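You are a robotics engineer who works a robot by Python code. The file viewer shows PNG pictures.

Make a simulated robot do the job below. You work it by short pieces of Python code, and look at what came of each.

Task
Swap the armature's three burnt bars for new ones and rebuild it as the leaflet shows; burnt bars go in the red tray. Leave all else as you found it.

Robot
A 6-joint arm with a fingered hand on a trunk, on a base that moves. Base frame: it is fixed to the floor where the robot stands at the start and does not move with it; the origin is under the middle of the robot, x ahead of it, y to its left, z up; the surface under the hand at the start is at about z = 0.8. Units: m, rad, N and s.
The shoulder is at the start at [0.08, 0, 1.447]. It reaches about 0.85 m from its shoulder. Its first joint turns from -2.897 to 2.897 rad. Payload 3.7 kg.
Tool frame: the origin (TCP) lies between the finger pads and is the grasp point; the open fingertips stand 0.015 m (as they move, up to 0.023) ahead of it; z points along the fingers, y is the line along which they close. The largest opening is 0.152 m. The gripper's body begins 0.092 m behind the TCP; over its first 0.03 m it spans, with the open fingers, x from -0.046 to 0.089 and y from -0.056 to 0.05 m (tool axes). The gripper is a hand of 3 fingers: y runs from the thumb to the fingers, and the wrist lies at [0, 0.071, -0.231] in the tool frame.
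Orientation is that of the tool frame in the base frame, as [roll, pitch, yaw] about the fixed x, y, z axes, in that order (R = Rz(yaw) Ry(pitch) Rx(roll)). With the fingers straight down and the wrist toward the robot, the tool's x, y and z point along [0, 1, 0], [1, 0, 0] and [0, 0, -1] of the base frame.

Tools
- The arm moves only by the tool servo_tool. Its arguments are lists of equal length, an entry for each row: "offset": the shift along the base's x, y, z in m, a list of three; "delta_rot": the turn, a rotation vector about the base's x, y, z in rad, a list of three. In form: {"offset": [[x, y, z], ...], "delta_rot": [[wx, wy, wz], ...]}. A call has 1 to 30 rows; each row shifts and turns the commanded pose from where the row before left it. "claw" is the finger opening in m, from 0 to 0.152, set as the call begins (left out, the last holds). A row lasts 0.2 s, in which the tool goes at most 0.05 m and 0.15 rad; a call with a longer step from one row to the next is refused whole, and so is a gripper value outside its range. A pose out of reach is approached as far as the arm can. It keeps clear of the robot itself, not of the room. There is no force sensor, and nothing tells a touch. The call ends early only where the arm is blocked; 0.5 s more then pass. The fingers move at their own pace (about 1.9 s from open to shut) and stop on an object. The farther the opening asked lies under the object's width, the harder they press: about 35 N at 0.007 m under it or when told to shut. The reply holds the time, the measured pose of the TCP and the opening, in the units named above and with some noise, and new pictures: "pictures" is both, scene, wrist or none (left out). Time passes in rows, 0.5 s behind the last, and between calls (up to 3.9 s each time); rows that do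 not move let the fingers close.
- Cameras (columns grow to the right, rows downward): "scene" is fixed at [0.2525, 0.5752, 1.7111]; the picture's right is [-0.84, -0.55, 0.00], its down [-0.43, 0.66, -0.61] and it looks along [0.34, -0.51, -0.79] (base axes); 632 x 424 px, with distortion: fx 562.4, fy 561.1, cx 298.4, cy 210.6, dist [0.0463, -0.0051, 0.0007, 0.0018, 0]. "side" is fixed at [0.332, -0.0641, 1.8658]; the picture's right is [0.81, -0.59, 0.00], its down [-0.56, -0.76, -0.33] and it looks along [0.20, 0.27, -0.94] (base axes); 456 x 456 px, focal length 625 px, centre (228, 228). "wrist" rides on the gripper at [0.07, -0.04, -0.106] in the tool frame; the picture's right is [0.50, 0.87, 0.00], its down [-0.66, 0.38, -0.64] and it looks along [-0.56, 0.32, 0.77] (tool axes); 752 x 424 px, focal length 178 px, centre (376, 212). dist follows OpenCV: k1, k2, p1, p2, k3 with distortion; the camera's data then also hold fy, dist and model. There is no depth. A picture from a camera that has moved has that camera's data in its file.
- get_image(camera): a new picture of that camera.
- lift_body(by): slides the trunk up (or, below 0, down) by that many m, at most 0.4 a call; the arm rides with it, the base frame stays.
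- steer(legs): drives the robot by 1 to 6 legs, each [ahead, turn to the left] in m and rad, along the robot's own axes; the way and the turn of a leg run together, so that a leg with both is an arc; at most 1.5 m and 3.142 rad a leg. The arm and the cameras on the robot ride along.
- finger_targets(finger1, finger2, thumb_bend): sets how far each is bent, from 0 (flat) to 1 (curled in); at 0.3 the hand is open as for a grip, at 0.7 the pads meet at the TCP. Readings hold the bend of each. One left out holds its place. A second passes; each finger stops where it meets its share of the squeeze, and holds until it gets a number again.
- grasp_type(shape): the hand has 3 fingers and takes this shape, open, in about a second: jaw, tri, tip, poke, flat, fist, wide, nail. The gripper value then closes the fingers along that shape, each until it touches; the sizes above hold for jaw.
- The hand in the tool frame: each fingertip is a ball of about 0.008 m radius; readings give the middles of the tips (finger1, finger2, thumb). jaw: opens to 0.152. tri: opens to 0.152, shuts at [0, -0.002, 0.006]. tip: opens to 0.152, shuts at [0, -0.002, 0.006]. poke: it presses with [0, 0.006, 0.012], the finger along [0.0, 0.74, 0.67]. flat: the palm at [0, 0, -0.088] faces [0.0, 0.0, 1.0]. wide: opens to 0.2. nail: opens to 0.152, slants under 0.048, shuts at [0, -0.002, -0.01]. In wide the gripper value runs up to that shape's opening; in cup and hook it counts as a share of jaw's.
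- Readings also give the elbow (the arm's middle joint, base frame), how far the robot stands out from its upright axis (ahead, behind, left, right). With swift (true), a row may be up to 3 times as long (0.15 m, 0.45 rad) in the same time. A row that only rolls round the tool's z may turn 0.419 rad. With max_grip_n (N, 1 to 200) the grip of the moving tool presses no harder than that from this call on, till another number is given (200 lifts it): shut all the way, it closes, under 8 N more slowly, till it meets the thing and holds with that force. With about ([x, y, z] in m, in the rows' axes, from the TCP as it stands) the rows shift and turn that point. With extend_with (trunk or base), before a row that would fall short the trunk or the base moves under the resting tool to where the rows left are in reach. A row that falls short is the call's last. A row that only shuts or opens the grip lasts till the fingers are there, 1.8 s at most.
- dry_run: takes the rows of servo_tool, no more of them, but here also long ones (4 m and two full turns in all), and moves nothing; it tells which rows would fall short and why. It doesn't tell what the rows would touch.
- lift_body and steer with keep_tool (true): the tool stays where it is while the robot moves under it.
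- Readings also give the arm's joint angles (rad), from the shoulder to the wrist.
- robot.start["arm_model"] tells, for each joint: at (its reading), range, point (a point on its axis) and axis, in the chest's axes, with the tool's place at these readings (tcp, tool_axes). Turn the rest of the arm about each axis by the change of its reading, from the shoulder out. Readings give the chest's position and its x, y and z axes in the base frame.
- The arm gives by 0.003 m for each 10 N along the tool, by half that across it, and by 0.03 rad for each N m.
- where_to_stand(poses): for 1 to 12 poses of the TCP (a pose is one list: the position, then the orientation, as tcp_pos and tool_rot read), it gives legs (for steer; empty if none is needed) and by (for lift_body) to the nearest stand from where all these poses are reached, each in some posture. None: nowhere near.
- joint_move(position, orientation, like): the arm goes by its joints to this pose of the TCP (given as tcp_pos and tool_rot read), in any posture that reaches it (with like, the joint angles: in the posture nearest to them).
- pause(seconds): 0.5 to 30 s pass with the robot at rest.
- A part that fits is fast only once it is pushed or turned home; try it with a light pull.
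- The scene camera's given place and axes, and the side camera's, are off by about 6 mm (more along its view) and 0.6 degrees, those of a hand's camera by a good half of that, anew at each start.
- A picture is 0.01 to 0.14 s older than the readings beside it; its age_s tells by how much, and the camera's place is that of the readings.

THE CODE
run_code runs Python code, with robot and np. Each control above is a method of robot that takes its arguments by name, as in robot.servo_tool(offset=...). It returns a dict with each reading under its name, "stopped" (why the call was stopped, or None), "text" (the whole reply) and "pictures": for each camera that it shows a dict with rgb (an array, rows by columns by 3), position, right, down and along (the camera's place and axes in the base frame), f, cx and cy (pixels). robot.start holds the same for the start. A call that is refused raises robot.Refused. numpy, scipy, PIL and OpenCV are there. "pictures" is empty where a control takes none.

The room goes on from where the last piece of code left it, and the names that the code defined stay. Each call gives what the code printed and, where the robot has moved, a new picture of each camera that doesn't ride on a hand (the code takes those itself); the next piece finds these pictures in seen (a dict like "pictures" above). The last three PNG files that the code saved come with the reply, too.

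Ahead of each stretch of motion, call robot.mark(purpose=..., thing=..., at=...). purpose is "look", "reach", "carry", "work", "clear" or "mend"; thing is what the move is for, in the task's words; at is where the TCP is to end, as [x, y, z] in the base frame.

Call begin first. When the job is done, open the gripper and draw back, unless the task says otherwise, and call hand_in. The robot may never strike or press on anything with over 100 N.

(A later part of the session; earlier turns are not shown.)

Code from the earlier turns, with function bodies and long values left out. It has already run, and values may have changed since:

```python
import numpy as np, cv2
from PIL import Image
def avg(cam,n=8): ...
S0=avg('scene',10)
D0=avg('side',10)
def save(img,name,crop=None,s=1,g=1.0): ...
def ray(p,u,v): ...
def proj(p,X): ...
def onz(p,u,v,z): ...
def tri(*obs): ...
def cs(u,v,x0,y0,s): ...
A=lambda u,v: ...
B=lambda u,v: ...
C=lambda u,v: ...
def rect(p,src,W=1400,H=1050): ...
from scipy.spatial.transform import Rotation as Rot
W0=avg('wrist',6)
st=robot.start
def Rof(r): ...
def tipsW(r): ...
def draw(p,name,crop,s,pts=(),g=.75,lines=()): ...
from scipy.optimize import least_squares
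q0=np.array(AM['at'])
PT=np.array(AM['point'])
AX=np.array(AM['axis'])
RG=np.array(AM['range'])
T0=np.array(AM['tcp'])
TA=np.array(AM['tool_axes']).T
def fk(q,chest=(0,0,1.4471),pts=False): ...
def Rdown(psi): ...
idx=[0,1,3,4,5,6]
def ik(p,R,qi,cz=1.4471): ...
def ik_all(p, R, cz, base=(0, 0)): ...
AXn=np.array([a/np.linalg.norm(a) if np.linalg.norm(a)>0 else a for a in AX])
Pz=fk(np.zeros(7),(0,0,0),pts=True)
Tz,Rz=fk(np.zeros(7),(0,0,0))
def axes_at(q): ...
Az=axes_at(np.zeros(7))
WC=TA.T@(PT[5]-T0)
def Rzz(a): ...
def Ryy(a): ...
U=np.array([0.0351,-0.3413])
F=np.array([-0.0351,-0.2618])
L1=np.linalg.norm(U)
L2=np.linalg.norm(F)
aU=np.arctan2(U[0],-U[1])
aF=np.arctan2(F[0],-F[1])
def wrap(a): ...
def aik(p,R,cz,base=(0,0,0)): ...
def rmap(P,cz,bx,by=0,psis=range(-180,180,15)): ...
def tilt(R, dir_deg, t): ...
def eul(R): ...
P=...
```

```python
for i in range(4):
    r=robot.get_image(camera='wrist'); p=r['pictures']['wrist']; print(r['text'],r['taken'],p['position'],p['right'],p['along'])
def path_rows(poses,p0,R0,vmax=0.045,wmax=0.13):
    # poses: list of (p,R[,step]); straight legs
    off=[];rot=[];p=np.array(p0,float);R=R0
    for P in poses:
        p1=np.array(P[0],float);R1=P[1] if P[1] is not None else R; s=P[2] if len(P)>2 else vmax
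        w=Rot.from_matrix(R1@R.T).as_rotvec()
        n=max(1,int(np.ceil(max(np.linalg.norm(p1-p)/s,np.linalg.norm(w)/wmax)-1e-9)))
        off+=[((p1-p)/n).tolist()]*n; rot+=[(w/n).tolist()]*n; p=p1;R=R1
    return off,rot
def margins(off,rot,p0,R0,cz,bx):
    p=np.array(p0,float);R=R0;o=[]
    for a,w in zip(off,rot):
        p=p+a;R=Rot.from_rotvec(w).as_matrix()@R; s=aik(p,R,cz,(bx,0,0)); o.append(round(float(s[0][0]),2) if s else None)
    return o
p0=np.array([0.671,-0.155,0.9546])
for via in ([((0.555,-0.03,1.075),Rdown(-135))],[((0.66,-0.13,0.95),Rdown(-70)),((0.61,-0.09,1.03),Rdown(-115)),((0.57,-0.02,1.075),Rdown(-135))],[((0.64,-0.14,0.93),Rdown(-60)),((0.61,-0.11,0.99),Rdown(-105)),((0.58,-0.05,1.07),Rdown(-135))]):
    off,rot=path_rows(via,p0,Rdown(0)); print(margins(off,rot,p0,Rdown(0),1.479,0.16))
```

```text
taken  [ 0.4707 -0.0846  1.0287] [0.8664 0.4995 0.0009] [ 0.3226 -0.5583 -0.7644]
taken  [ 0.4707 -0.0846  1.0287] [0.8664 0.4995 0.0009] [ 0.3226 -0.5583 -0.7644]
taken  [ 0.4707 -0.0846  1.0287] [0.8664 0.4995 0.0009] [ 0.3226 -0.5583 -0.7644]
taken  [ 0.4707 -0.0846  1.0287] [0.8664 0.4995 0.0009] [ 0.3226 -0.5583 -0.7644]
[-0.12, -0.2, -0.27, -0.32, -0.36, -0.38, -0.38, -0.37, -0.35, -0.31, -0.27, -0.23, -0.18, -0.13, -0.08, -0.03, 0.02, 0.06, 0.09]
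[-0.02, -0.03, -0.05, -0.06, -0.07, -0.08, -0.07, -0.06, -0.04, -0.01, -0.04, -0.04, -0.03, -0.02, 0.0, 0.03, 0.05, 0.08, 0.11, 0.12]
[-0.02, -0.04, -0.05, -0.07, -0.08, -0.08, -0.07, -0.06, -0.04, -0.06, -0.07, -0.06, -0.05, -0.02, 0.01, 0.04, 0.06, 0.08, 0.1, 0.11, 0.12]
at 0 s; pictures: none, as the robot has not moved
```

```python
BX=np.array([0.16,0,0]);CZ=1.479
def fkw(q,cz=None):
    p,R=fk(q,(0,0,cz or CZ)); Rb=Rzz(BX[2]); return Rb@p+[BX[0],BX[1],0],Rb@R
def qof(p,R,cz=None): return aik(p,R,cz or CZ,BX)[0][1]
def jpath(qs,vmax=0.042,wmax=0.13):
    Q=np.vstack([np.linspace(a,b,200,endpoint=False) for a,b in zip(qs[:-1],qs[1:])]+[qs[-1]])
    Ps=[fkw(q) for q in Q]
    s=np.r_[0,np.cumsum([max(np.linalg.norm(b[0]-a[0])/vmax,Rot.from_matrix(b[1]@a[1].T).magnitude()/wmax) for a,b in zip(Ps[:-1],Ps[1:])])]
    n=int(np.ceil(s[-1])); return [Ps[min(np.searchsorted(s,t),len(Ps)-1)] for t in np.linspace(0,s[-1],n+1)[1:]]
qa=q0.copy()
qb=qof((0.60,-0.08,1.04),Rdown(-135)); qc=qof((0.555,0.047,1.075),Rdown(-135))
print(qa,qb,qc)
for p,R in jpath([qa,qb]): print(p,R[:,2],round(np.hypot(p[0]-.555,p[1]-.047),3))
```

```text
[ 0.2997  0.8432  0.      0.4997 -0.2114 -2.0101 -0.3234] [ 0.397   0.1953  0.      1.9782  0.6587 -1.8066  2.2404] [ 0.0113  0.0688  0.      2.3079  0.4937 -1.8146  2.6062]
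[ 0.6812 -0.1618  0.9522] [ 0.057  -0.0569 -0.9968] 0.244
[ 0.6887 -0.1678  0.9515] [ 0.0995 -0.1077 -0.9892] 0.253
[ 0.6945 -0.1733  0.9519] [ 0.1334 -0.1571 -0.9785] 0.261
[ 0.6988 -0.1784  0.9532] [ 0.1588 -0.2043 -0.966 ] 0.267
[ 0.7017 -0.1833  0.9555] [ 0.1772 -0.2527 -0.9512] 0.273
[ 0.7026 -0.1868  0.9582] [ 0.1856 -0.2918 -0.9383] 0.277
[ 0.702  -0.1897  0.9616] [ 0.1866 -0.3292 -0.9256] 0.279
[ 0.6996 -0.1912  0.9655] [ 0.18   -0.3594 -0.9156] 0.279
[ 0.6962 -0.1914  0.9692] [ 0.1687 -0.3797 -0.9096] 0.277
[ 0.6912 -0.1901  0.9735] [ 0.1515 -0.3939 -0.9066] 0.273
[ 0.6851 -0.1872  0.978 ] [ 0.131  -0.3989 -0.9076] 0.268
[ 0.678  -0.1827  0.9826] [ 0.1087 -0.3944 -0.9125] 0.261
[ 0.6702 -0.1765  0.9874] [ 0.086  -0.3802 -0.9209] 0.251
[ 0.6609 -0.1677  0.9929] [ 0.0621 -0.3535 -0.9334] 0.239
[ 0.652  -0.1579  0.9984] [ 0.0426 -0.3194 -0.9467] 0.227
[ 0.6419 -0.1453  1.005 ] [ 0.0247 -0.2716 -0.9621] 0.211
[ 0.6325 -0.1323  1.0117] [ 0.0124 -0.2196 -0.9755] 0.195
[ 0.6219 -0.1163  1.0199] [ 0.0035 -0.1537 -0.9881] 0.176
[ 0.6111 -0.0987  1.0294] [-0.0004 -0.08   -0.9968] 0.156
[ 0.6    -0.0799  1.0401] [ 0.0004  0.0002 -1.    ] 0.135
at 0 s; pictures: none, as the robot has not moved
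```

```python
LOG=[]   # wrist views with readings
def snap(r,tag,n=3,fixed=False):
    p=avg('wrist',n); e=dict(tag=tag,w=p,r={k:v for k,v in r.items() if k not in('pictures','text')})
    if fixed: e['s']=avg('scene',n); e['d']=avg('side',n)
    LOG.append(e); return e
LOG.append(dict(tag='start',w=W0,s=S0,d=D0,r={k:v for k,v in st.items() if k not in('pictures','text')}))
robot.mark(purpose='reach',thing='green cap',at=[0.555,0.047,1.02])
r=robot.steer(legs=[[0.16,0.0]]); print(r['text'])
r=robot.lift_body(by=0.03); print(r['text'])
e=snap(r,'drove',fixed=True); draw(e['w'],'w.png',(0,0,752,424),2)
```

```text
clock: 1.6
tcp_pos: [0.6691, -0.1546, 0.9242]
tool_rot: [3.141, 0.0, 1.57]
opening: 0.1518
shape: jaw
bend: [0.3, 0.3, 0.3]
fingertips: [[0.0724, 0.0423, 0.0066], [-0.073, 0.0422, 0.0056], [-0.0004, -0.0835, 0.0062]]
joint angles: [0.3, 0.843, 0.0, 0.499, -0.211, -2.011, -0.323]
elbow: [0.5059, -0.0826, 1.2477]
trunk travel left (down, up): [-0.808, 0.032]
robot x, y, heading: [0.1566, -0.001, 0.002]
stands out: [0.637, 0.268, 0.304, 0.304]
chest position: [0.1577, 0.0001, 1.4461]
chest axes: [[1.0, 0.0, 0.0026], [0.0, 1.0, 0.0001], [-0.0026, -0.0001, 1.0]]
clock: 2.6
tcp_pos: [0.6722, -0.1537, 0.9518]
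tool_rot: [-3.14, 0.0, 1.57]
opening: 0.1518
shape: jaw
bend: [0.3, 0.3, 0.3]
fingertips: [[0.0724, 0.0423, 0.0066], [-0.073, 0.0422, 0.0056], [-0.0004, -0.0835, 0.0062]]
joint angles: [0.3, 0.841, 0.0, 0.499, -0.211, -2.007, -0.323]
elbow: [0.5055, -0.0803, 1.2758]
trunk travel left (down, up): [-0.838, 0.002]
robot x, y, heading: [0.1567, -0.001, 0.002]
stands out: [0.64, 0.268, 0.304, 0.304]
chest position: [0.1619, -0.0006, 1.4794]
chest axes: [[1.0, 0.0, -0.0005], [0.0, 1.0, 0.0001], [0.0005, -0.0001, 1.0]]
at 3 s; pictures: scene, side, w.png
```

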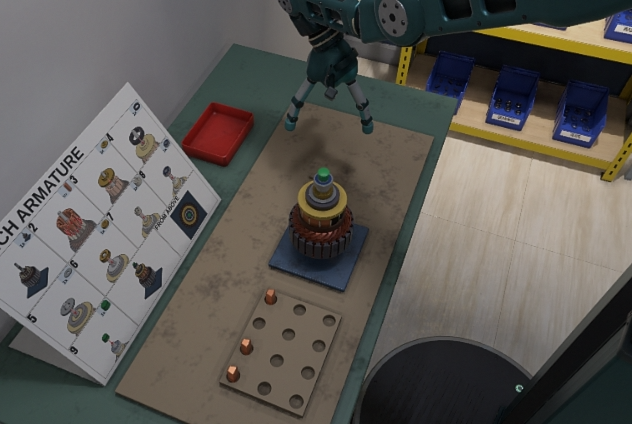

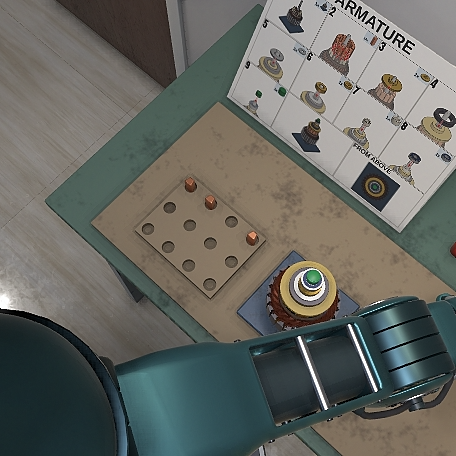

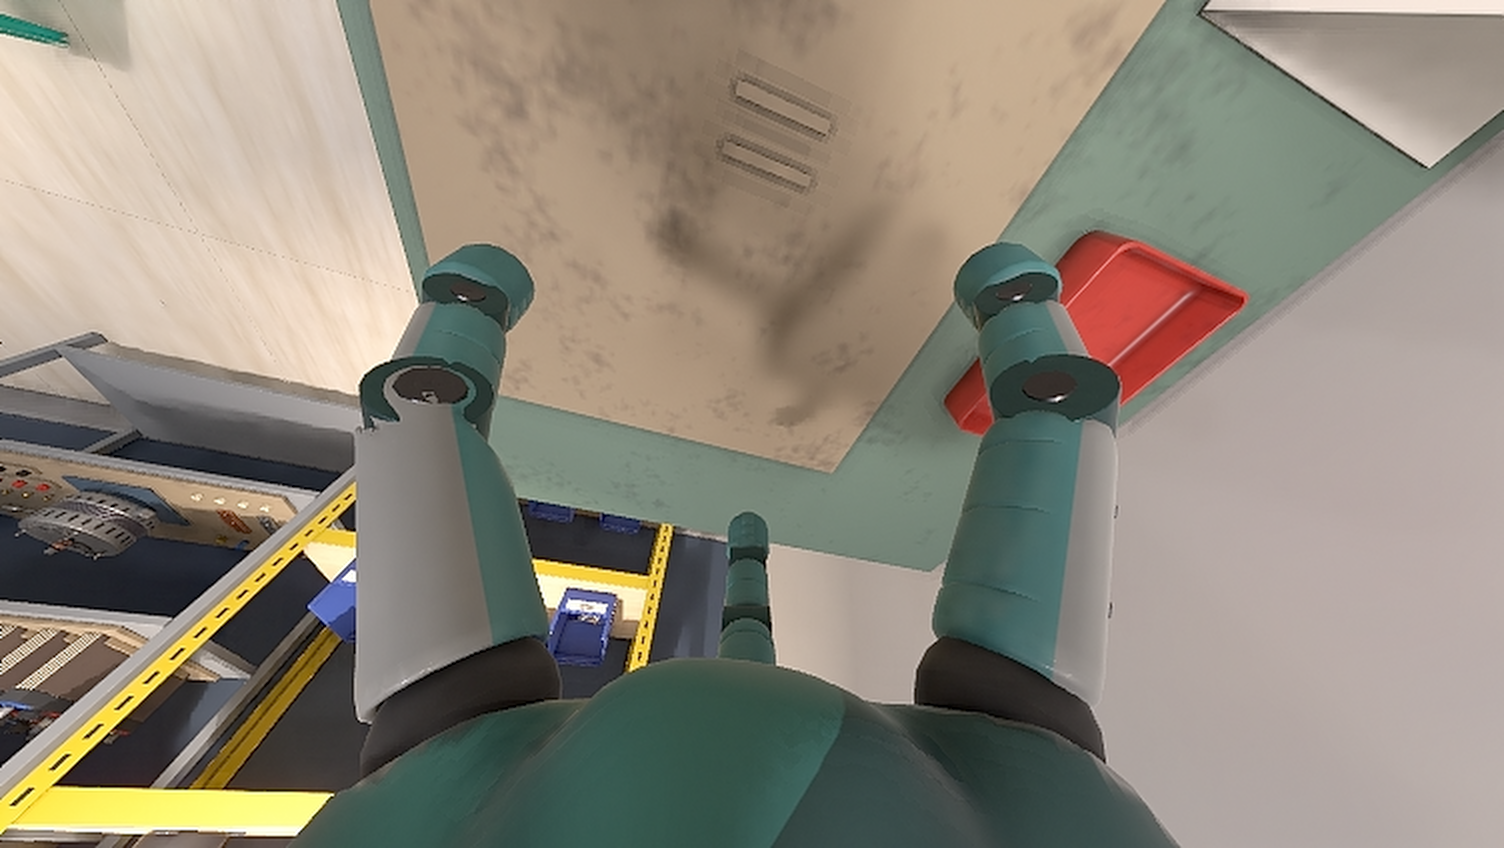

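```python
BX=np.array([0.1595,0,0.0]);CZ=1.477
CMD=dict(zip('pR',fkw(q0)))
print(CMD)
def rows_from(poses):
    off=[];rot=[];p=CMD['p'];R=CMD['R']
    for p1,R1 in poses:
        off.append((np.array(p1)-p).tolist());rot.append(Rot.from_matrix(R1@R.T).as_rotvec().tolist());p=np.array(p1);R=R1
    return off,rot
HIST=[]
def send(off,rot,**kw):
    global r
    for i in range(0,len(off),30):
        r=robot.servo_tool(offset=off[i:i+30],delta_rot=rot[i:i+30],**kw)
        for a,w in zip(off[i:i+30],rot[i:i+30]):
            CMD['p']=CMD['p']+a;CMD['R']=Rot.from_rotvec(w).as_matrix()@CMD['R']
        HIST.append((CMD['p'].copy(),CMD['R'].copy(),{k:v for k,v in r.items() if k not in('pictures','text')}))
        if r['stopped']: print('STOPPED',r['stopped']); print(r['text']); break
    rep(r); return r
def czof(r): return 1.479-r['trunk travel left (down, up)'][1]
def rep(r):
    p,R=fkw(np.array(r['joint angles']),czof(r))
    print('t',r['clock'],'cmd',CMD['p'],'read',np.array(r['tcp_pos']),'fk',p,'dR',Rot.from_matrix(R@CMD['R'].T).as_rotvec(),'open',r['opening'],'bend',r['bend'],'cz',round(czof(r),3))
def go(*poses,vmax=0.045,wmax=0.13,**kw):
    off,rot=path_rows(poses,CMD['p'],CMD['R'],vmax,wmax); return send(off,rot,**kw)
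qb=qof((0.60,-0.08,1.04),Rdown(-135))
P=jpath([q0,qb]);P[-1]=(np.array((0.60,-0.08,1.04)),Rdown(-135))
off,rot=rows_from(P)
print(robot.dry_run(offset=off,delta_rot=rot)['text'])
```

```text
{'p': array([ 0.6706, -0.155 ,  0.9525]), 'R': array([[-0.0001,  1.    ,  0.0001],
       [ 1.    ,  0.0001,  0.    ],
       [ 0.    ,  0.0001, -1.    ]])}
every row is in reach
fingertips at the last pose, as now bent (base frame): [[0.623, -0.161, 1.034], [0.52, -0.058, 1.034], [0.66, -0.021, 1.034]]
at 3 s; pictures: scene, side
```

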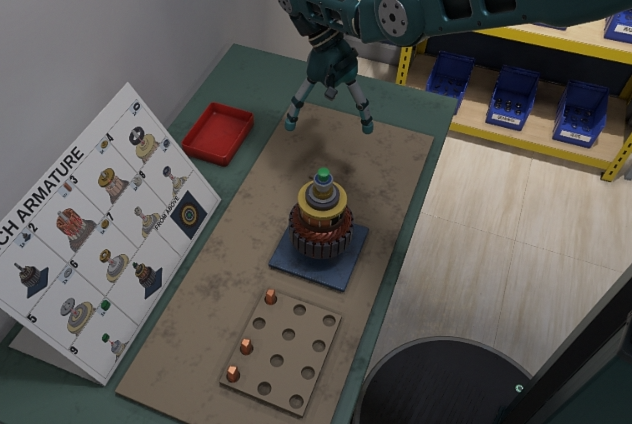

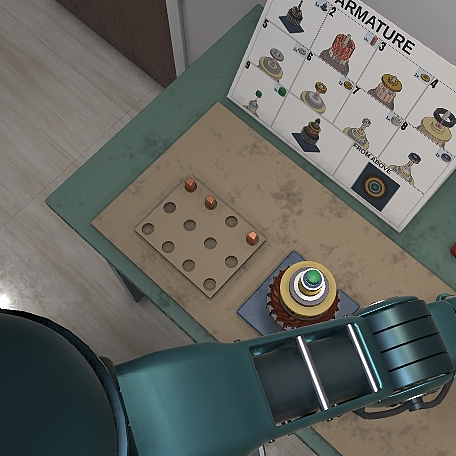

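```python
r=send(off,rot,claw=0.05); print(r['text'])
e=snap(r,'via1',fixed=True); draw(e['w'],'w.png',(0,0,752,424),2,tipsW(r))
```

```text
t 7.2 cmd [ 0.6  -0.08  1.04] read [ 0.6007 -0.0779  1.0417] fk [ 0.6002 -0.0793  1.0408] dR [-0.0002 -0.0054  0.0012] open 0.0483 bend [0.57, 0.57, 0.57] cz 1.477
clock: 7.2
tcp_pos: [0.6007, -0.0779, 1.0417]
tool_rot: [-3.139, -0.001, -0.783]
opening: 0.0483
shape: jaw
bend: [0.57, 0.57, 0.57]
fingertips: [[0.0296, 0.0171, 0.0064], [-0.0291, 0.017, 0.0055], [-0.0002, -0.0335, 0.0058]]
joint angles: [0.396, 0.197, 0.0, 1.986, 0.661, -1.81, 2.244]
elbow: [0.335, -0.0403, 1.1531]
joints allow a turn about the tool's z of: [0.873, -0.349]
trunk travel left (down, up): [-0.838, 0.002]
robot x, y, heading: [0.1567, -0.001, 0.002]
stands out: [0.547, 0.268, 0.304, 0.304]
chest position: [0.1614, 0.0004, 1.4778]
chest axes: [[1.0, 0.0, 0.0], [0.0, 1.0, 0.0], [0.0, 0.0, 1.0]]
at 7 s; pictures: scene, side, w.png
```

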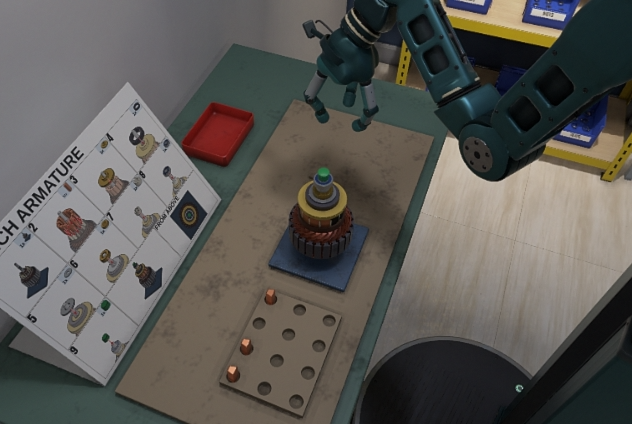

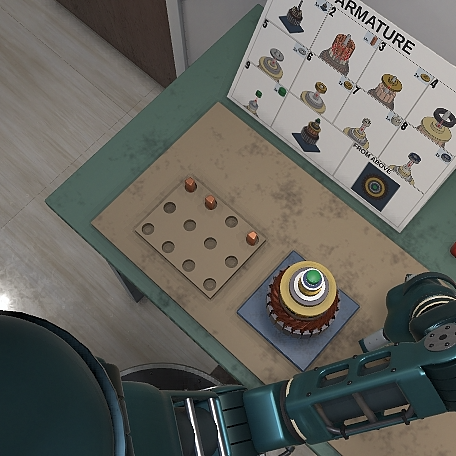

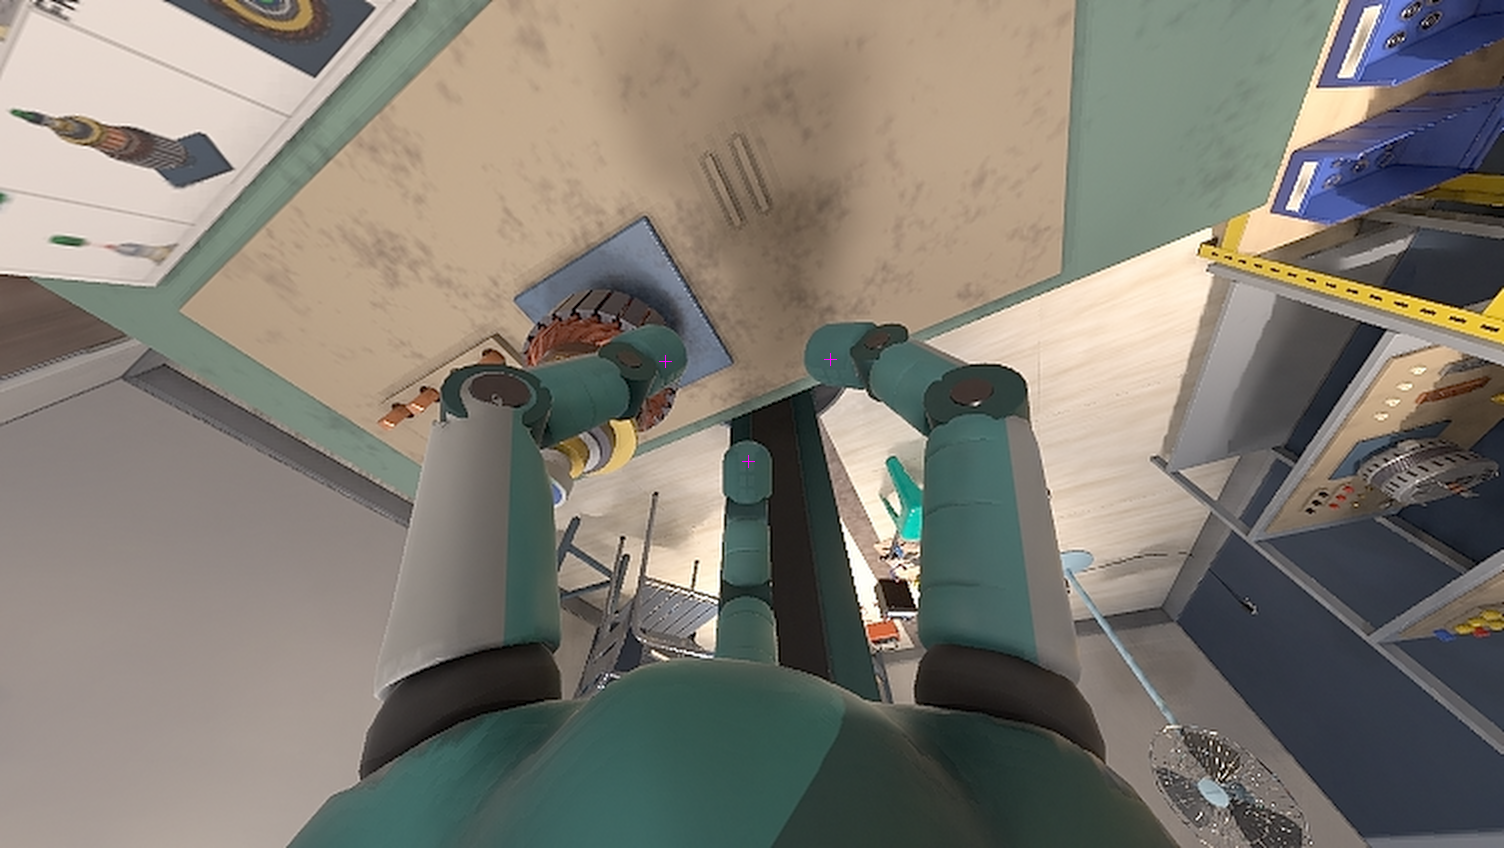

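```python
RS=Rdown(-135)
r=go(((0.585,-0.04,1.065),RS),((0.555,0.047,1.075),RS))
e=snap(r,'above',n=5,fixed=True); draw(e['w'],'w.png',(0,0,752,424),2,tipsW(r)); draw(e['w'],'a.png',(296,100,456,260),7)
```

```text
t 8.7 cmd [0.555 0.047 1.075] read [0.5564 0.0482 1.0762] fk [0.5538 0.0481 1.0742] dR [-0.001  -0.0027  0.0025] open 0.0483 bend [0.57, 0.57, 0.57] cz 1.477
at 9 s; pictures: scene, side, w.png, a.png
```

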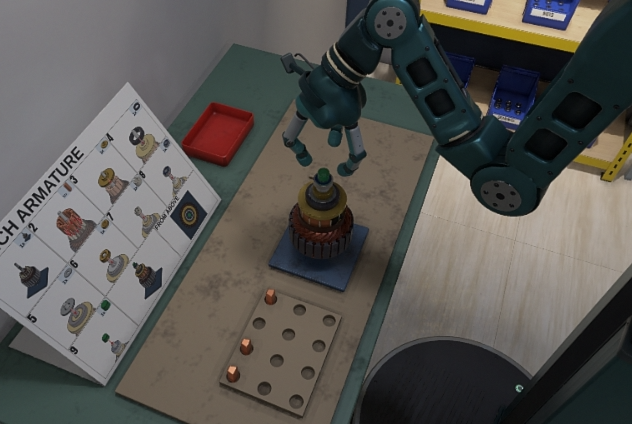

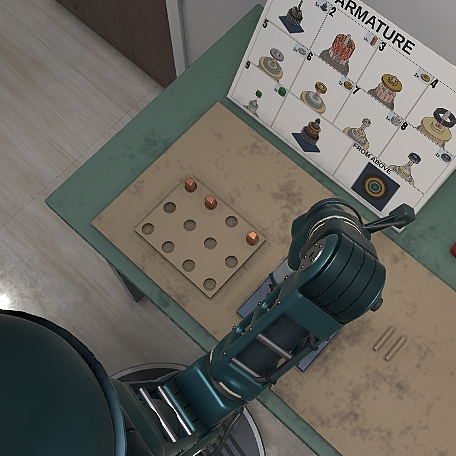

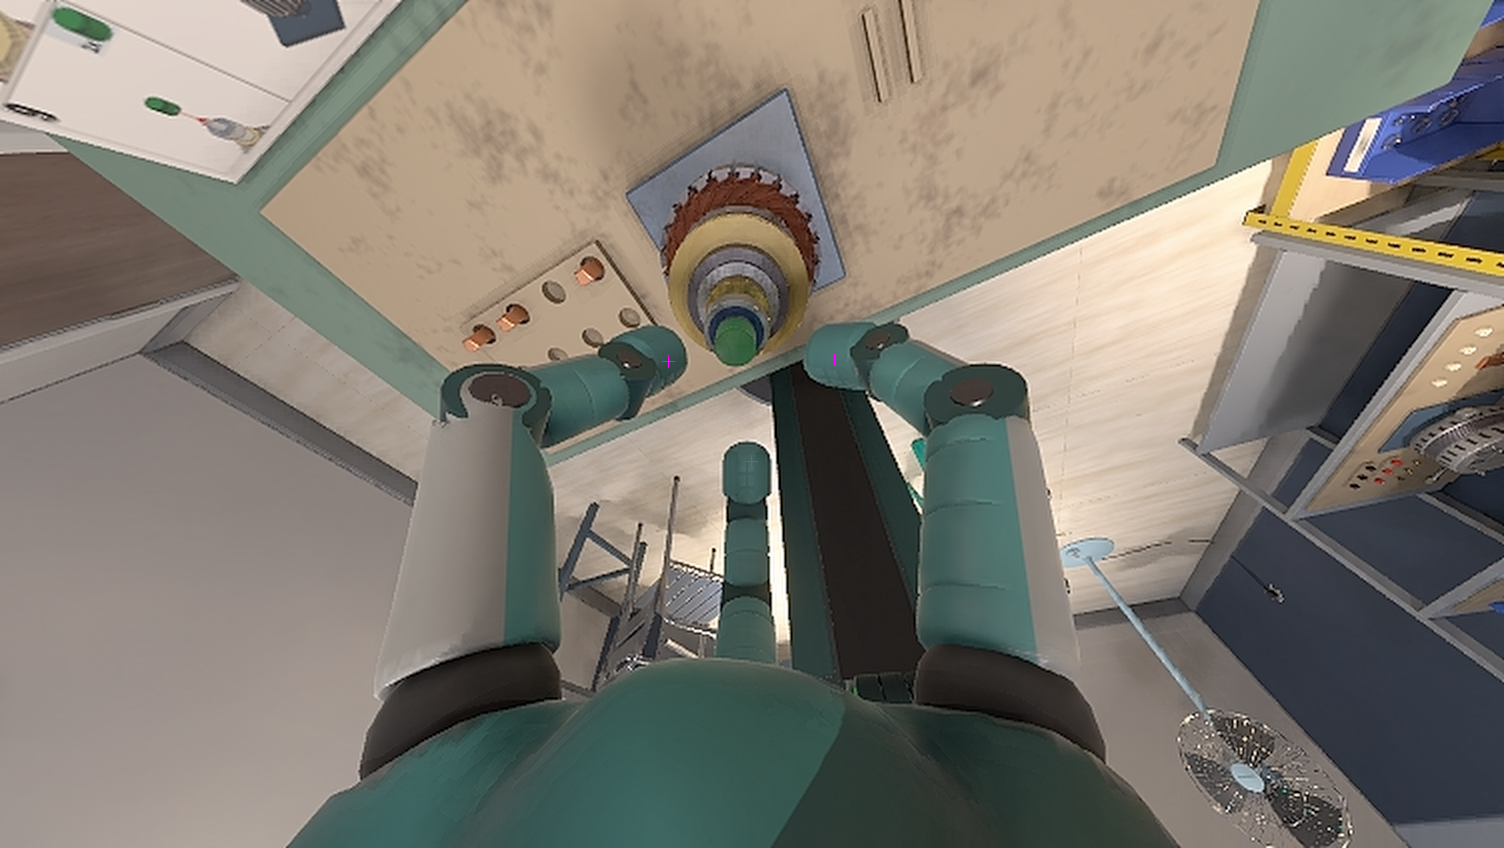

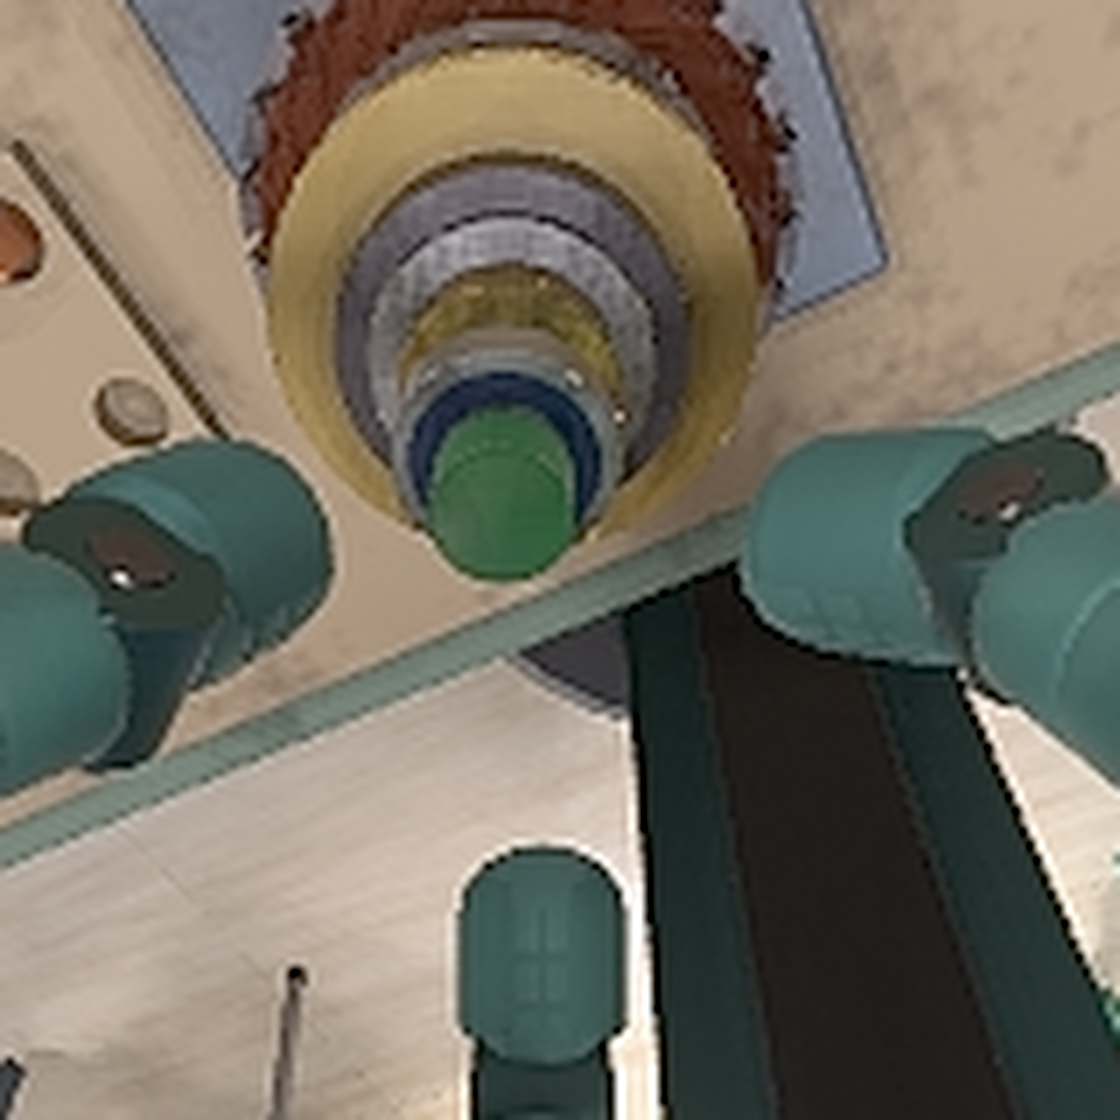

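```python
WP=np.array([0.07,-0.04,-0.106])
# nominal mount from the data
e=LOG[0];Rt=Rof(e['r']);print(Rt.T@(e['w']['position']-e['r']['tcp_pos']),Rt.T@e['w']['right'],Rt.T@e['w']['down'],Rt.T@e['w']['along'])
for e in LOG:
    Rt=Rof(e['r']);print(Rt.T@(e['w']['position']-e['r']['tcp_pos']),Rt.T@e['w']['right'],Rt.T@e['w']['down'],Rt.T@e['w']['along'])
def orth(M): u,s,vt=np.linalg.svd(M); return u@vt
WP=np.mean([Rof(e['r']).T@(e['w']['position']-e['r']['tcp_pos']) for e in LOG],0)
WR=orth(np.mean([Rof(e['r']).T@np.stack([e['w'][k] for k in('right','down','along')],1) for e in LOG],0))
def pose_of(e):
    r=e['r'];p,R=fk(np.array(r['joint angles']),(0,0,czof(r)))
    if e['tag']!='start': Rb=Rzz(BX[2]);p=Rb@p+[BX[0],BX[1],0];R=Rb@R
    return p,R
CAL=dict(w=np.zeros(6),s=np.zeros(6),d=np.zeros(6),z=0.803)
def mk(src,pos,M):
    o={k:src[k] for k in('f','cx','cy','fy','dist','rgb','f32') if k in src}; o.update(position=pos,right=M[:,0],down=M[:,1],along=M[:,2]); return o
def wcam(e,c=None,dp=None):
    c=CAL['w'] if c is None else c; p,R=pose_of(e); dp=e.get('dp',np.zeros(6)) if dp is None else dp
    p=p+dp[:3];R=Rot.from_rotvec(dp[3:]).as_matrix()@R
    return mk(e['w'],p+R@(WP+c[:3]),R@Rot.from_rotvec(c[3:]).as_matrix()@WR)
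FM={k:orth(np.stack([P_[a] for a in('right','down','along')],1)) for k,P_ in(('s',S0),('d',D0))}
def fcam(src,k,c=None):
    c=CAL[k] if c is None else c; return mk(src,(S0 if k=='s' else D0)['position']+c[:3],Rot.from_rotvec(c[3:]).as_matrix()@FM[k])
GX=np.arange(0.36,0.86,0.001);GY=np.arange(-0.38,0.50,0.001)
def ortho(p,z,GX=GX,GY=GY):
    X=np.stack(list(np.meshgrid(GX,GY,indexing='ij'))+[np.full((len(GX),len(GY)),z)],-1)
    uv=proj(p,X).astype(np.float32); bad=((X-p['position'])@p['along'])<0.02; uv[bad]=-10
    return cv2.remap(p.get('f32',p['rgb']).astype(np.float32),uv[...,0],uv[...,1],cv2.INTER_CUBIC)
ims=[ortho(fcam(S0,'s'),.803),ortho(fcam(D0,'d'),.803)]+[ortho(wcam(e),.803) for e in LOG]
save(np.vstack([np.hstack(ims[i:i+2]) for i in(0,2,4)]),'a.png')
```

```text
[ 0.0698 -0.0401 -0.106 ] [ 0.5002  0.866  -0.0023] [-0.6623  0.3807 -0.6453] [-0.558   0.3243  0.7639]
[ 0.0698 -0.0401 -0.106 ] [ 0.5002  0.866  -0.0023] [-0.6623  0.3807 -0.6453] [-0.558   0.3243  0.7639]
[ 0.0695 -0.0411 -0.1056] [ 0.5003  0.8659 -0.0015] [-0.6628  0.3818 -0.6442] [-0.5572  0.3232  0.7649]
[ 0.071  -0.0384 -0.1059] [0.4995 0.8664 0.0007] [-0.6643  0.3835 -0.6415] [-0.556   0.32    0.7671]
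[ 0.0703 -0.0395 -0.1056] [0.4996 0.8662 0.0011] [-0.6635  0.3835 -0.6424] [-0.5569  0.3204  0.7663]
at 9 s; pictures: a.png
```

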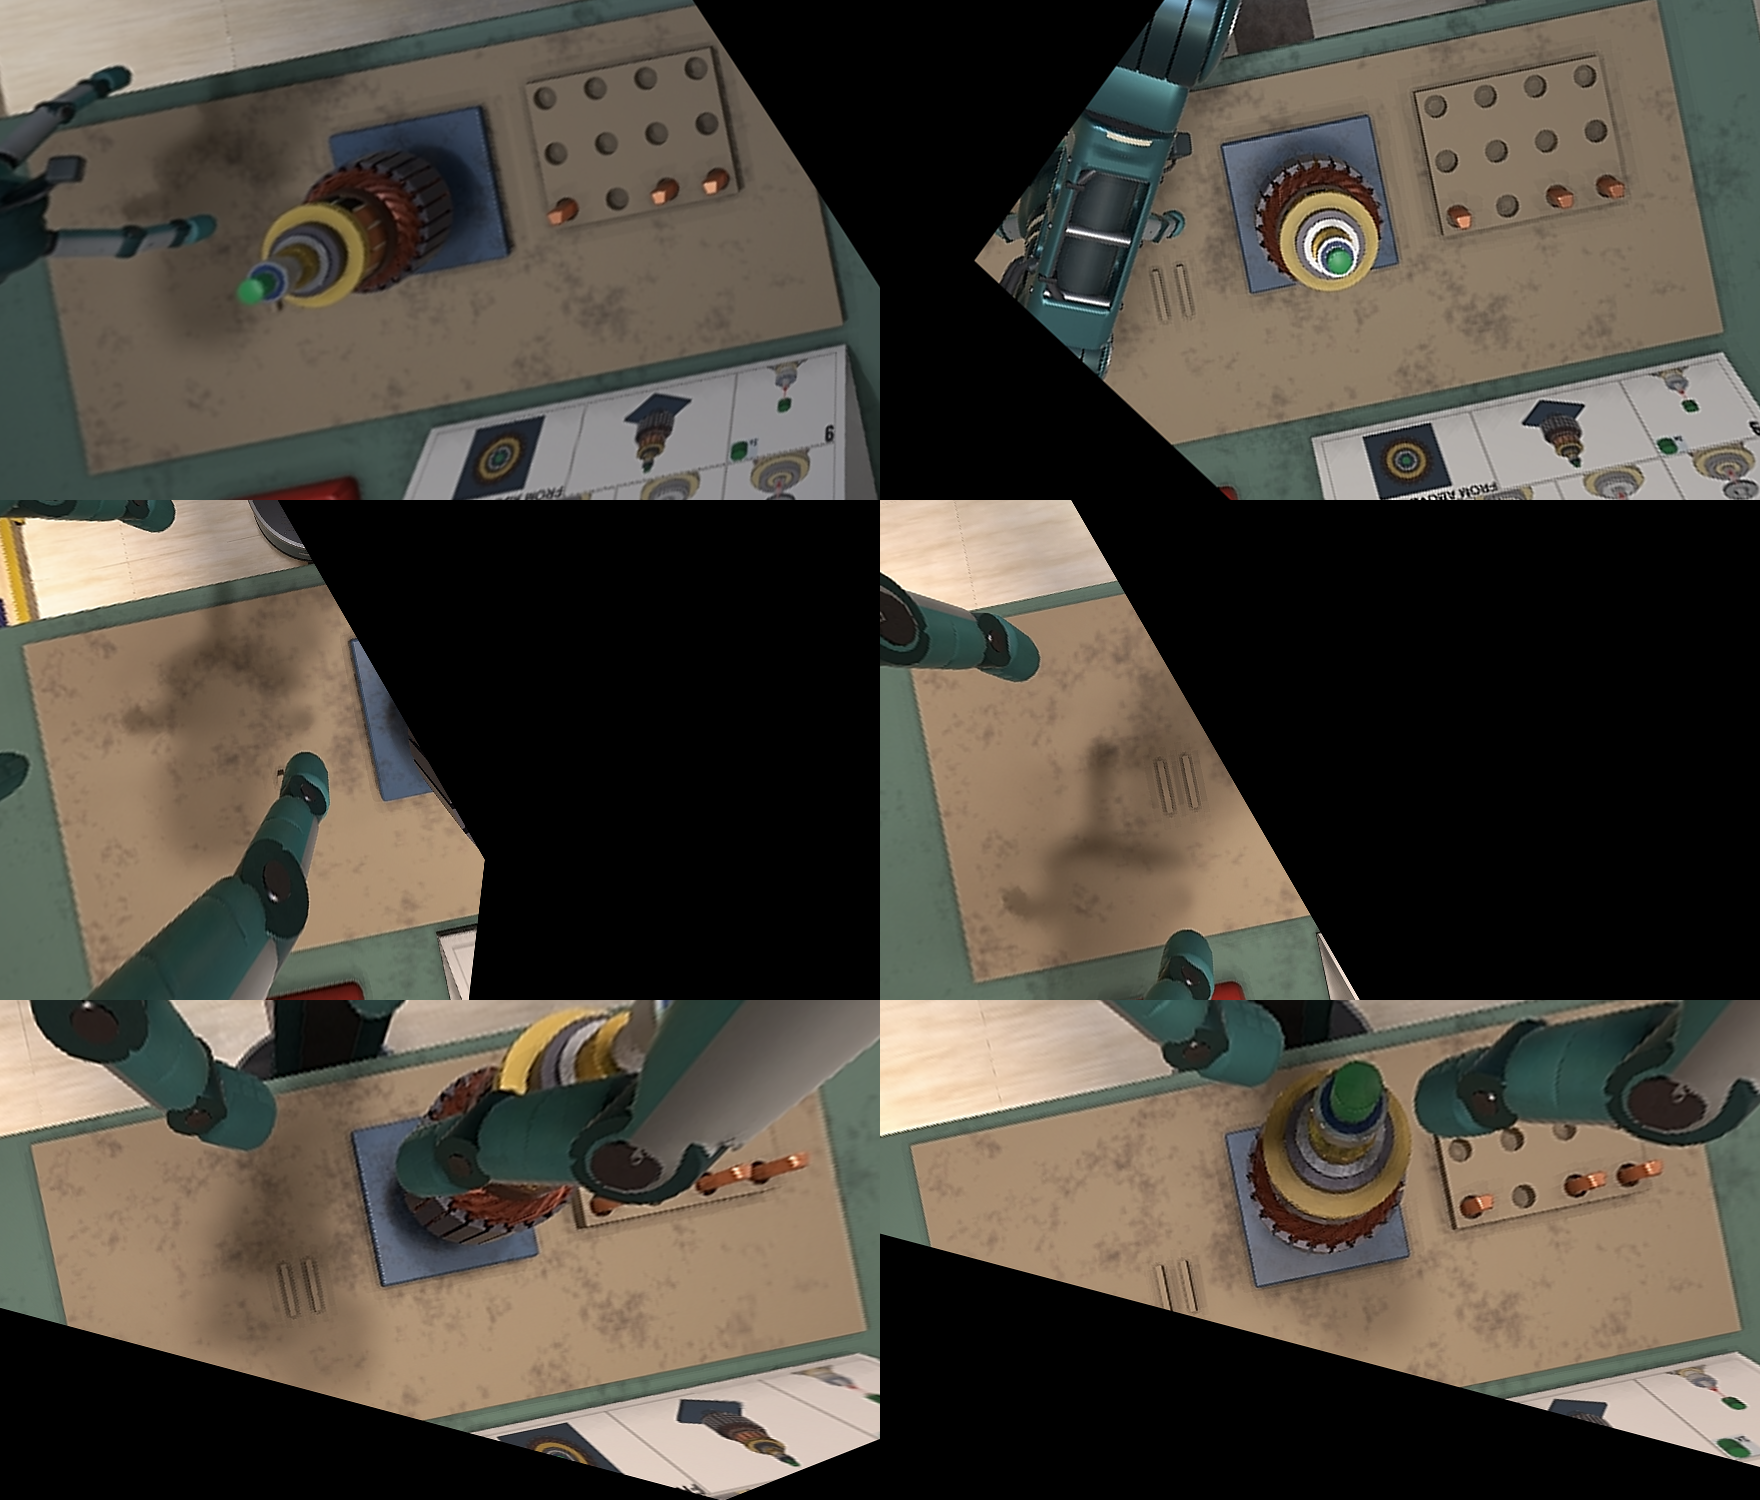

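```python
for e in LOG:
    p,R=pose_of(e);print(e['tag'],R.T@(e['w']['position']-p),R.T@e['w']['right'],R.T@e['w']['along'], 'read-fk',e['r']['tcp_pos']-p)
ang=np.radians(11.4);MX=np.array([np.cos(ang),np.sin(ang)]);MY=np.array([-np.sin(ang),np.cos(ang)])
GXX,GYY=np.meshgrid(GX,GY,indexing='ij')
def polymask(pts,er=0):
    m=np.zeros(GXX.shape,np.uint8);cv2.fillPoly(m,[np.int32([[(y-GY[0])*1000,(x-GX[0])*1000] for x,y in pts])],1);return m
MAT=polymask([(0.51,-0.34),(0.828,-0.275),(0.68,0.465),(0.365,0.40)])
MAT&=1-polymask([(0.485,-0.045),(0.66,-0.01),(0.625,0.17),(0.45,0.135)])
MAT&=1-polymask([(0.43,0.13),(0.61,0.165),(0.565,0.39),(0.39,0.36)])
MAT&=1-polymask([(0.61,-0.115),(0.69,-0.1),(0.685,-0.05),(0.605,-0.065)])
def prep(p,z):
    o=ortho(p,z);s=o.sum(2)+1e-3;rr=o[...,0]/s;gg=o[...,1]/s
    ok=((rr>0.36)&(rr<0.45)&(gg>0.315)&(gg<0.345)&(s>100)).astype(np.uint8)&MAT
    ok=cv2.erode(ok,np.ones((5,5),np.uint8))
    g=np.log(s+10).astype(np.float32);w=ok.astype(np.float32)
    f=lambda sg:cv2.GaussianBlur(g*w,(0,0),sg)/(cv2.GaussianBlur(w,(0,0),sg)+1e-6)
    return ((f(1.5)-f(6))*w).astype(np.float32),ok
def match(a,b,za,srch,h=16,step=16,thr=.75):
    (ia,ma),(ib,mb)=a,b;out=[]
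    for i in range(h+srch,len(GX)-h-srch,step):
        for j in range(h+srch,len(GY)-h-srch,step):
            if ma[i-h:i+h+1,j-h:j+h+1].mean()<.97 or mb[i-h:i+h+1,j-h:j+h+1].mean()<.9: continue
            t=ia[i-h:i+h+1,j-h:j+h+1]
            if t.std()<0.008: continue
            c=cv2.matchTemplate(ib[i-h-srch:i+h+srch+1,j-h-srch:j+h+srch+1],t,cv2.TM_CCOEFF_NORMED)
            _,mx,_,(x,y)=cv2.minMaxLoc(c)
            if mx<thr or not(0<x<2*srch and 0<y<2*srch): continue
            dx=.5*(c[y,x-1]-c[y,x+1])/(c[y,x-1]-2*mx+c[y,x+1]);dy=.5*(c[y-1,x]-c[y+1,x])/(c[y-1,x]-2*mx+c[y+1,x])
            out.append(([GX[i],GY[j],za],[GX[i]+(y+dy-srch)*.001,GY[j]+(x+dx-srch)*.001,za]))
    return np.array(out)
def rays(p,uv):
    uv=np.asarray(uv,float).reshape(-1,2)
    if p.get('dist') is not None:
        K=np.array([[p['f'],0,p['cx']],[0,p.get('fy',p['f']),p['cy']],[0,0,1]]);xy=cv2.undistortPoints(uv[:,None],K,np.array(p['dist'],float))[:,0]
    else: xy=(uv-[p['cx'],p['cy']])/p['f']
    return np.c_[xy,np.ones(len(xy))]
def hit(p,n,z):
    d=n@np.stack([p['right'],p['down'],p['along']]);return p['position']+d*((z-p['position'][2])/d[:,2])[:,None]
def views(ws,x=None):
    if x is None: return [fcam(LOG[2]['s'],'s'),fcam(LOG[3]['d'],'d')]+[wcam(e) for e in ws]
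    return [fcam(S0,'s',x[6:12]),fcam(D0,'d',x[12:18])]+[wcam(e,x[:6],x[19+6*i:25+6*i]) for i,e in enumerate(ws)]
def getmatches(ws,srch):
    V=views(ws);PR=[prep(v,CAL['z']) for v in V];M=[]
    for a in range(len(V)):
        for b in range(a+1,len(V)):
            if b-a>6 and a>3: continue
            m=match(PR[a],PR[b],CAL['z'],srch)
            if len(m)>=3: M.append((a,b,rays(V[a],proj(V[a],m[:,0])),rays(V[b],proj(V[b],m[:,1]))))
    return M
def solve(ws,M,extra=None,sp=0.0006,sr=0.002):
    x0=np.r_[CAL['w'],CAL['s'],CAL['d'],CAL['z'],np.concatenate([e.get('dp',np.zeros(6)) for e in ws])]
    sig=np.r_[[.0035]*3,[.006]*3,([.006]*3+[.0105]*3)*2,1e3,np.concatenate([([.0015]*2+[sp]+[sr]*3) if e['tag']=='start' else [sp]*3+[sr]*3 for e in ws])]
    def f(x):
        V=views(ws,x);o=[((hit(V[a],na,x[18])-hit(V[b],nb,x[18]))[:,:2]/0.001).ravel() for a,b,na,nb in M]
        o=np.concatenate(o);o=np.sign(o)*np.sqrt(2*(np.sqrt(1+(o/.5)**2)-1))*.5
        return np.r_[o,x/sig,extra(x,V) if extra else []]
    s=least_squares(f,x0,x_scale=0.002);x=s.x
    CAL.update(w=x[:6],s=x[6:12],d=x[12:18],z=x[18])
    for i,e in enumerate(ws): e['dp']=x[19+6*i:25+6*i]
    sd=np.sqrt(np.diag(np.linalg.inv(s.jac.T@s.jac)))
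    print('n',sum(len(m[2]) for m in M),'rms mm',np.sqrt(np.mean(s.fun[:2*sum(len(m[2]) for m in M)]**2)));print(CAL);print('sd',sd[:19]);print(x[19:].reshape(-1,6))
M=getmatches(LOG,18);print([(a,b,len(n)) for a,b,n,_ in M]);solve(LOG,M)
M=getmatches(LOG,4);solve(LOG,M)
```

```text
start [ 0.0704 -0.0401 -0.1063] [ 0.5002  0.866  -0.0019] [-0.5585  0.3242  0.7636] read-fk [0.     0.0005 0.0002]
drove [ 0.0707 -0.0386 -0.1063] [0.4996 0.8663 0.0003] [-0.5576  0.3212  0.7654] read-fk [0.0023 0.0012 0.0006]
via1 [ 0.0707 -0.04   -0.1066] [0.5005 0.8658 0.0012] [-0.5579  0.3215  0.7651] read-fk [0.0005 0.0014 0.0009]
above [ 0.0721 -0.0413 -0.1077] [0.4995 0.8663 0.0013] [-0.5566  0.32    0.7666] read-fk [0.0026 0.0001 0.002 ]
code17:16: RuntimeWarning: invalid value encountered in log
  g=np.log(s+10).astype(np.float32);w=ok.astype(np.float32)
[(0, 1, 78), (0, 2, 80), (0, 3, 58), (0, 4, 96), (0, 5, 94), (1, 2, 40), (1, 3, 9), (1, 4, 64), (1, 5, 82), (2, 3, 46), (2, 4, 67), (2, 5, 44), (3, 4, 47), (3, 5, 18), (4, 5, 100)]
n 923 rms mm 0.18924768942718015
{'w': array([-0.0006,  0.0027, -0.0003, -0.0019,  0.0022, -0.002 ]), 's': array([ 0.0067, -0.0013, -0.0023, -0.0004,  0.0002,  0.0054]), 'd': array([ 0.001 , -0.0007,  0.0014,  0.0046,  0.0027,  0.003 ]), 'z': np.float64(0.8136291926125466)}
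sd [0.0005 0.0006 0.0029 0.0014 0.0015 0.0034 0.0028 0.0025 0.0031 0.0013 0.0013 0.0033 0.0038 0.0027 0.0034 0.0024 0.0036 0.0034 0.0033]
[[-0.0005 -0.0007 -0.0004 -0.0001  0.0001  0.0009]
 [ 0.0001  0.0001  0.0001 -0.0001  0.0004  0.0005]
 [-0.0004  0.0002 -0.0001  0.0003  0.0011 -0.0004]
 [ 0.0003 -0.0002  0.0004 -0.001  -0.001  -0.0008]]
n 1218 rms mm 0.14202861595429747
{'w': array([-0.0006,  0.0027, -0.0002, -0.002 ,  0.0019, -0.0021]), 's': array([ 0.0068, -0.0012, -0.0025, -0.0006,  0.0003,  0.0053]), 'd': array([ 0.002 , -0.0001,  0.002 ,  0.004 ,  0.0038,  0.0028]), 'z': np.float64(0.8135334794671915)}
sd [0.0005 0.0005 0.0028 0.0013 0.0013 0.0034 0.0026 0.0025 0.003  0.001  0.001  0.0033 0.0033 0.0025 0.0033 0.0021 0.0031 0.0033 0.0032]
[[-0.0006 -0.0007 -0.0004 -0.0005  0.0002  0.0008]
 [ 0.0001  0.0001  0.0001 -0.0002  0.0006  0.0006]
 [-0.0004  0.0003 -0.     -0.0001  0.001  -0.0004]
 [ 0.0003 -0.0003  0.0004 -0.0012 -0.0011 -0.0008]]
at 9 s; pictures: none, as the robot has not moved
```

```python
def tipsE(e):
    p,R=pose_of(e);dp=e.get('dp',np.zeros(6));return p+dp[:3]+np.array(e['r']['fingertips'])@(Rot.from_rotvec(dp[3:]).as_matrix()@R).T
def circ(c,r,n=60):
    a=np.linspace(0,2*np.pi,n+1);return np.array(c)+r*np.c_[np.cos(a),np.sin(a),0*a]
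def ball(p,c,r):
    d=c-p['position'];d=d/np.linalg.norm(d);u=np.cross(d,[0,0,1]);u/=np.linalg.norm(u);v=np.cross(d,u);a=np.linspace(0,2*np.pi,41)
    return c+r*(np.outer(np.cos(a),u)+np.outer(np.sin(a),v))
e=LOG[2];c=fcam(e['s'],'s');i1=draw(c,None,(295,60,385,140),9,tipsE(e),lines=[ball(c,t,.008) for t in tipsE(e)])
e=LOG[3];c=fcam(e['s'],'s');i2=draw(c,None,(280,105,370,185),9,tipsE(e),lines=[ball(c,t,.008) for t in tipsE(e)])
Image.fromarray(np.hstack([i1,i2])).save('a.png')
c=wcam(e);draw(c,'b.png',(280,140,480,300),7,tipsE(e),lines=[ball(c,t,.008) for t in tipsE(e)])
Sc=fcam(S0,'s');Dc=fcam(D0,'d');Wc=wcam(LOG[3]);E=lambda u,v:cs(u,v,296,100,7)
print(tri((Sc,*A(510,176)),(Dc,*B(587,290)),(Wc,*E(502,515))))
print(tri((Sc,*A(70,912)),(Dc,*B(445,108)),(Wc,313,96)))
```

```text
(array([0.5577, 0.0518, 1.0348]), [np.float64(0.00011789602097566612), np.float64(0.00019361978982578097), np.float64(0.00017076852970729502)])
(array([0.6153, 0.1382, 0.8232]), [np.float64(0.00030935894570281454), np.float64(0.0008370231828639303), np.float64(0.0006503600020529716)])
at 9 s; pictures: a.png, b.png
```

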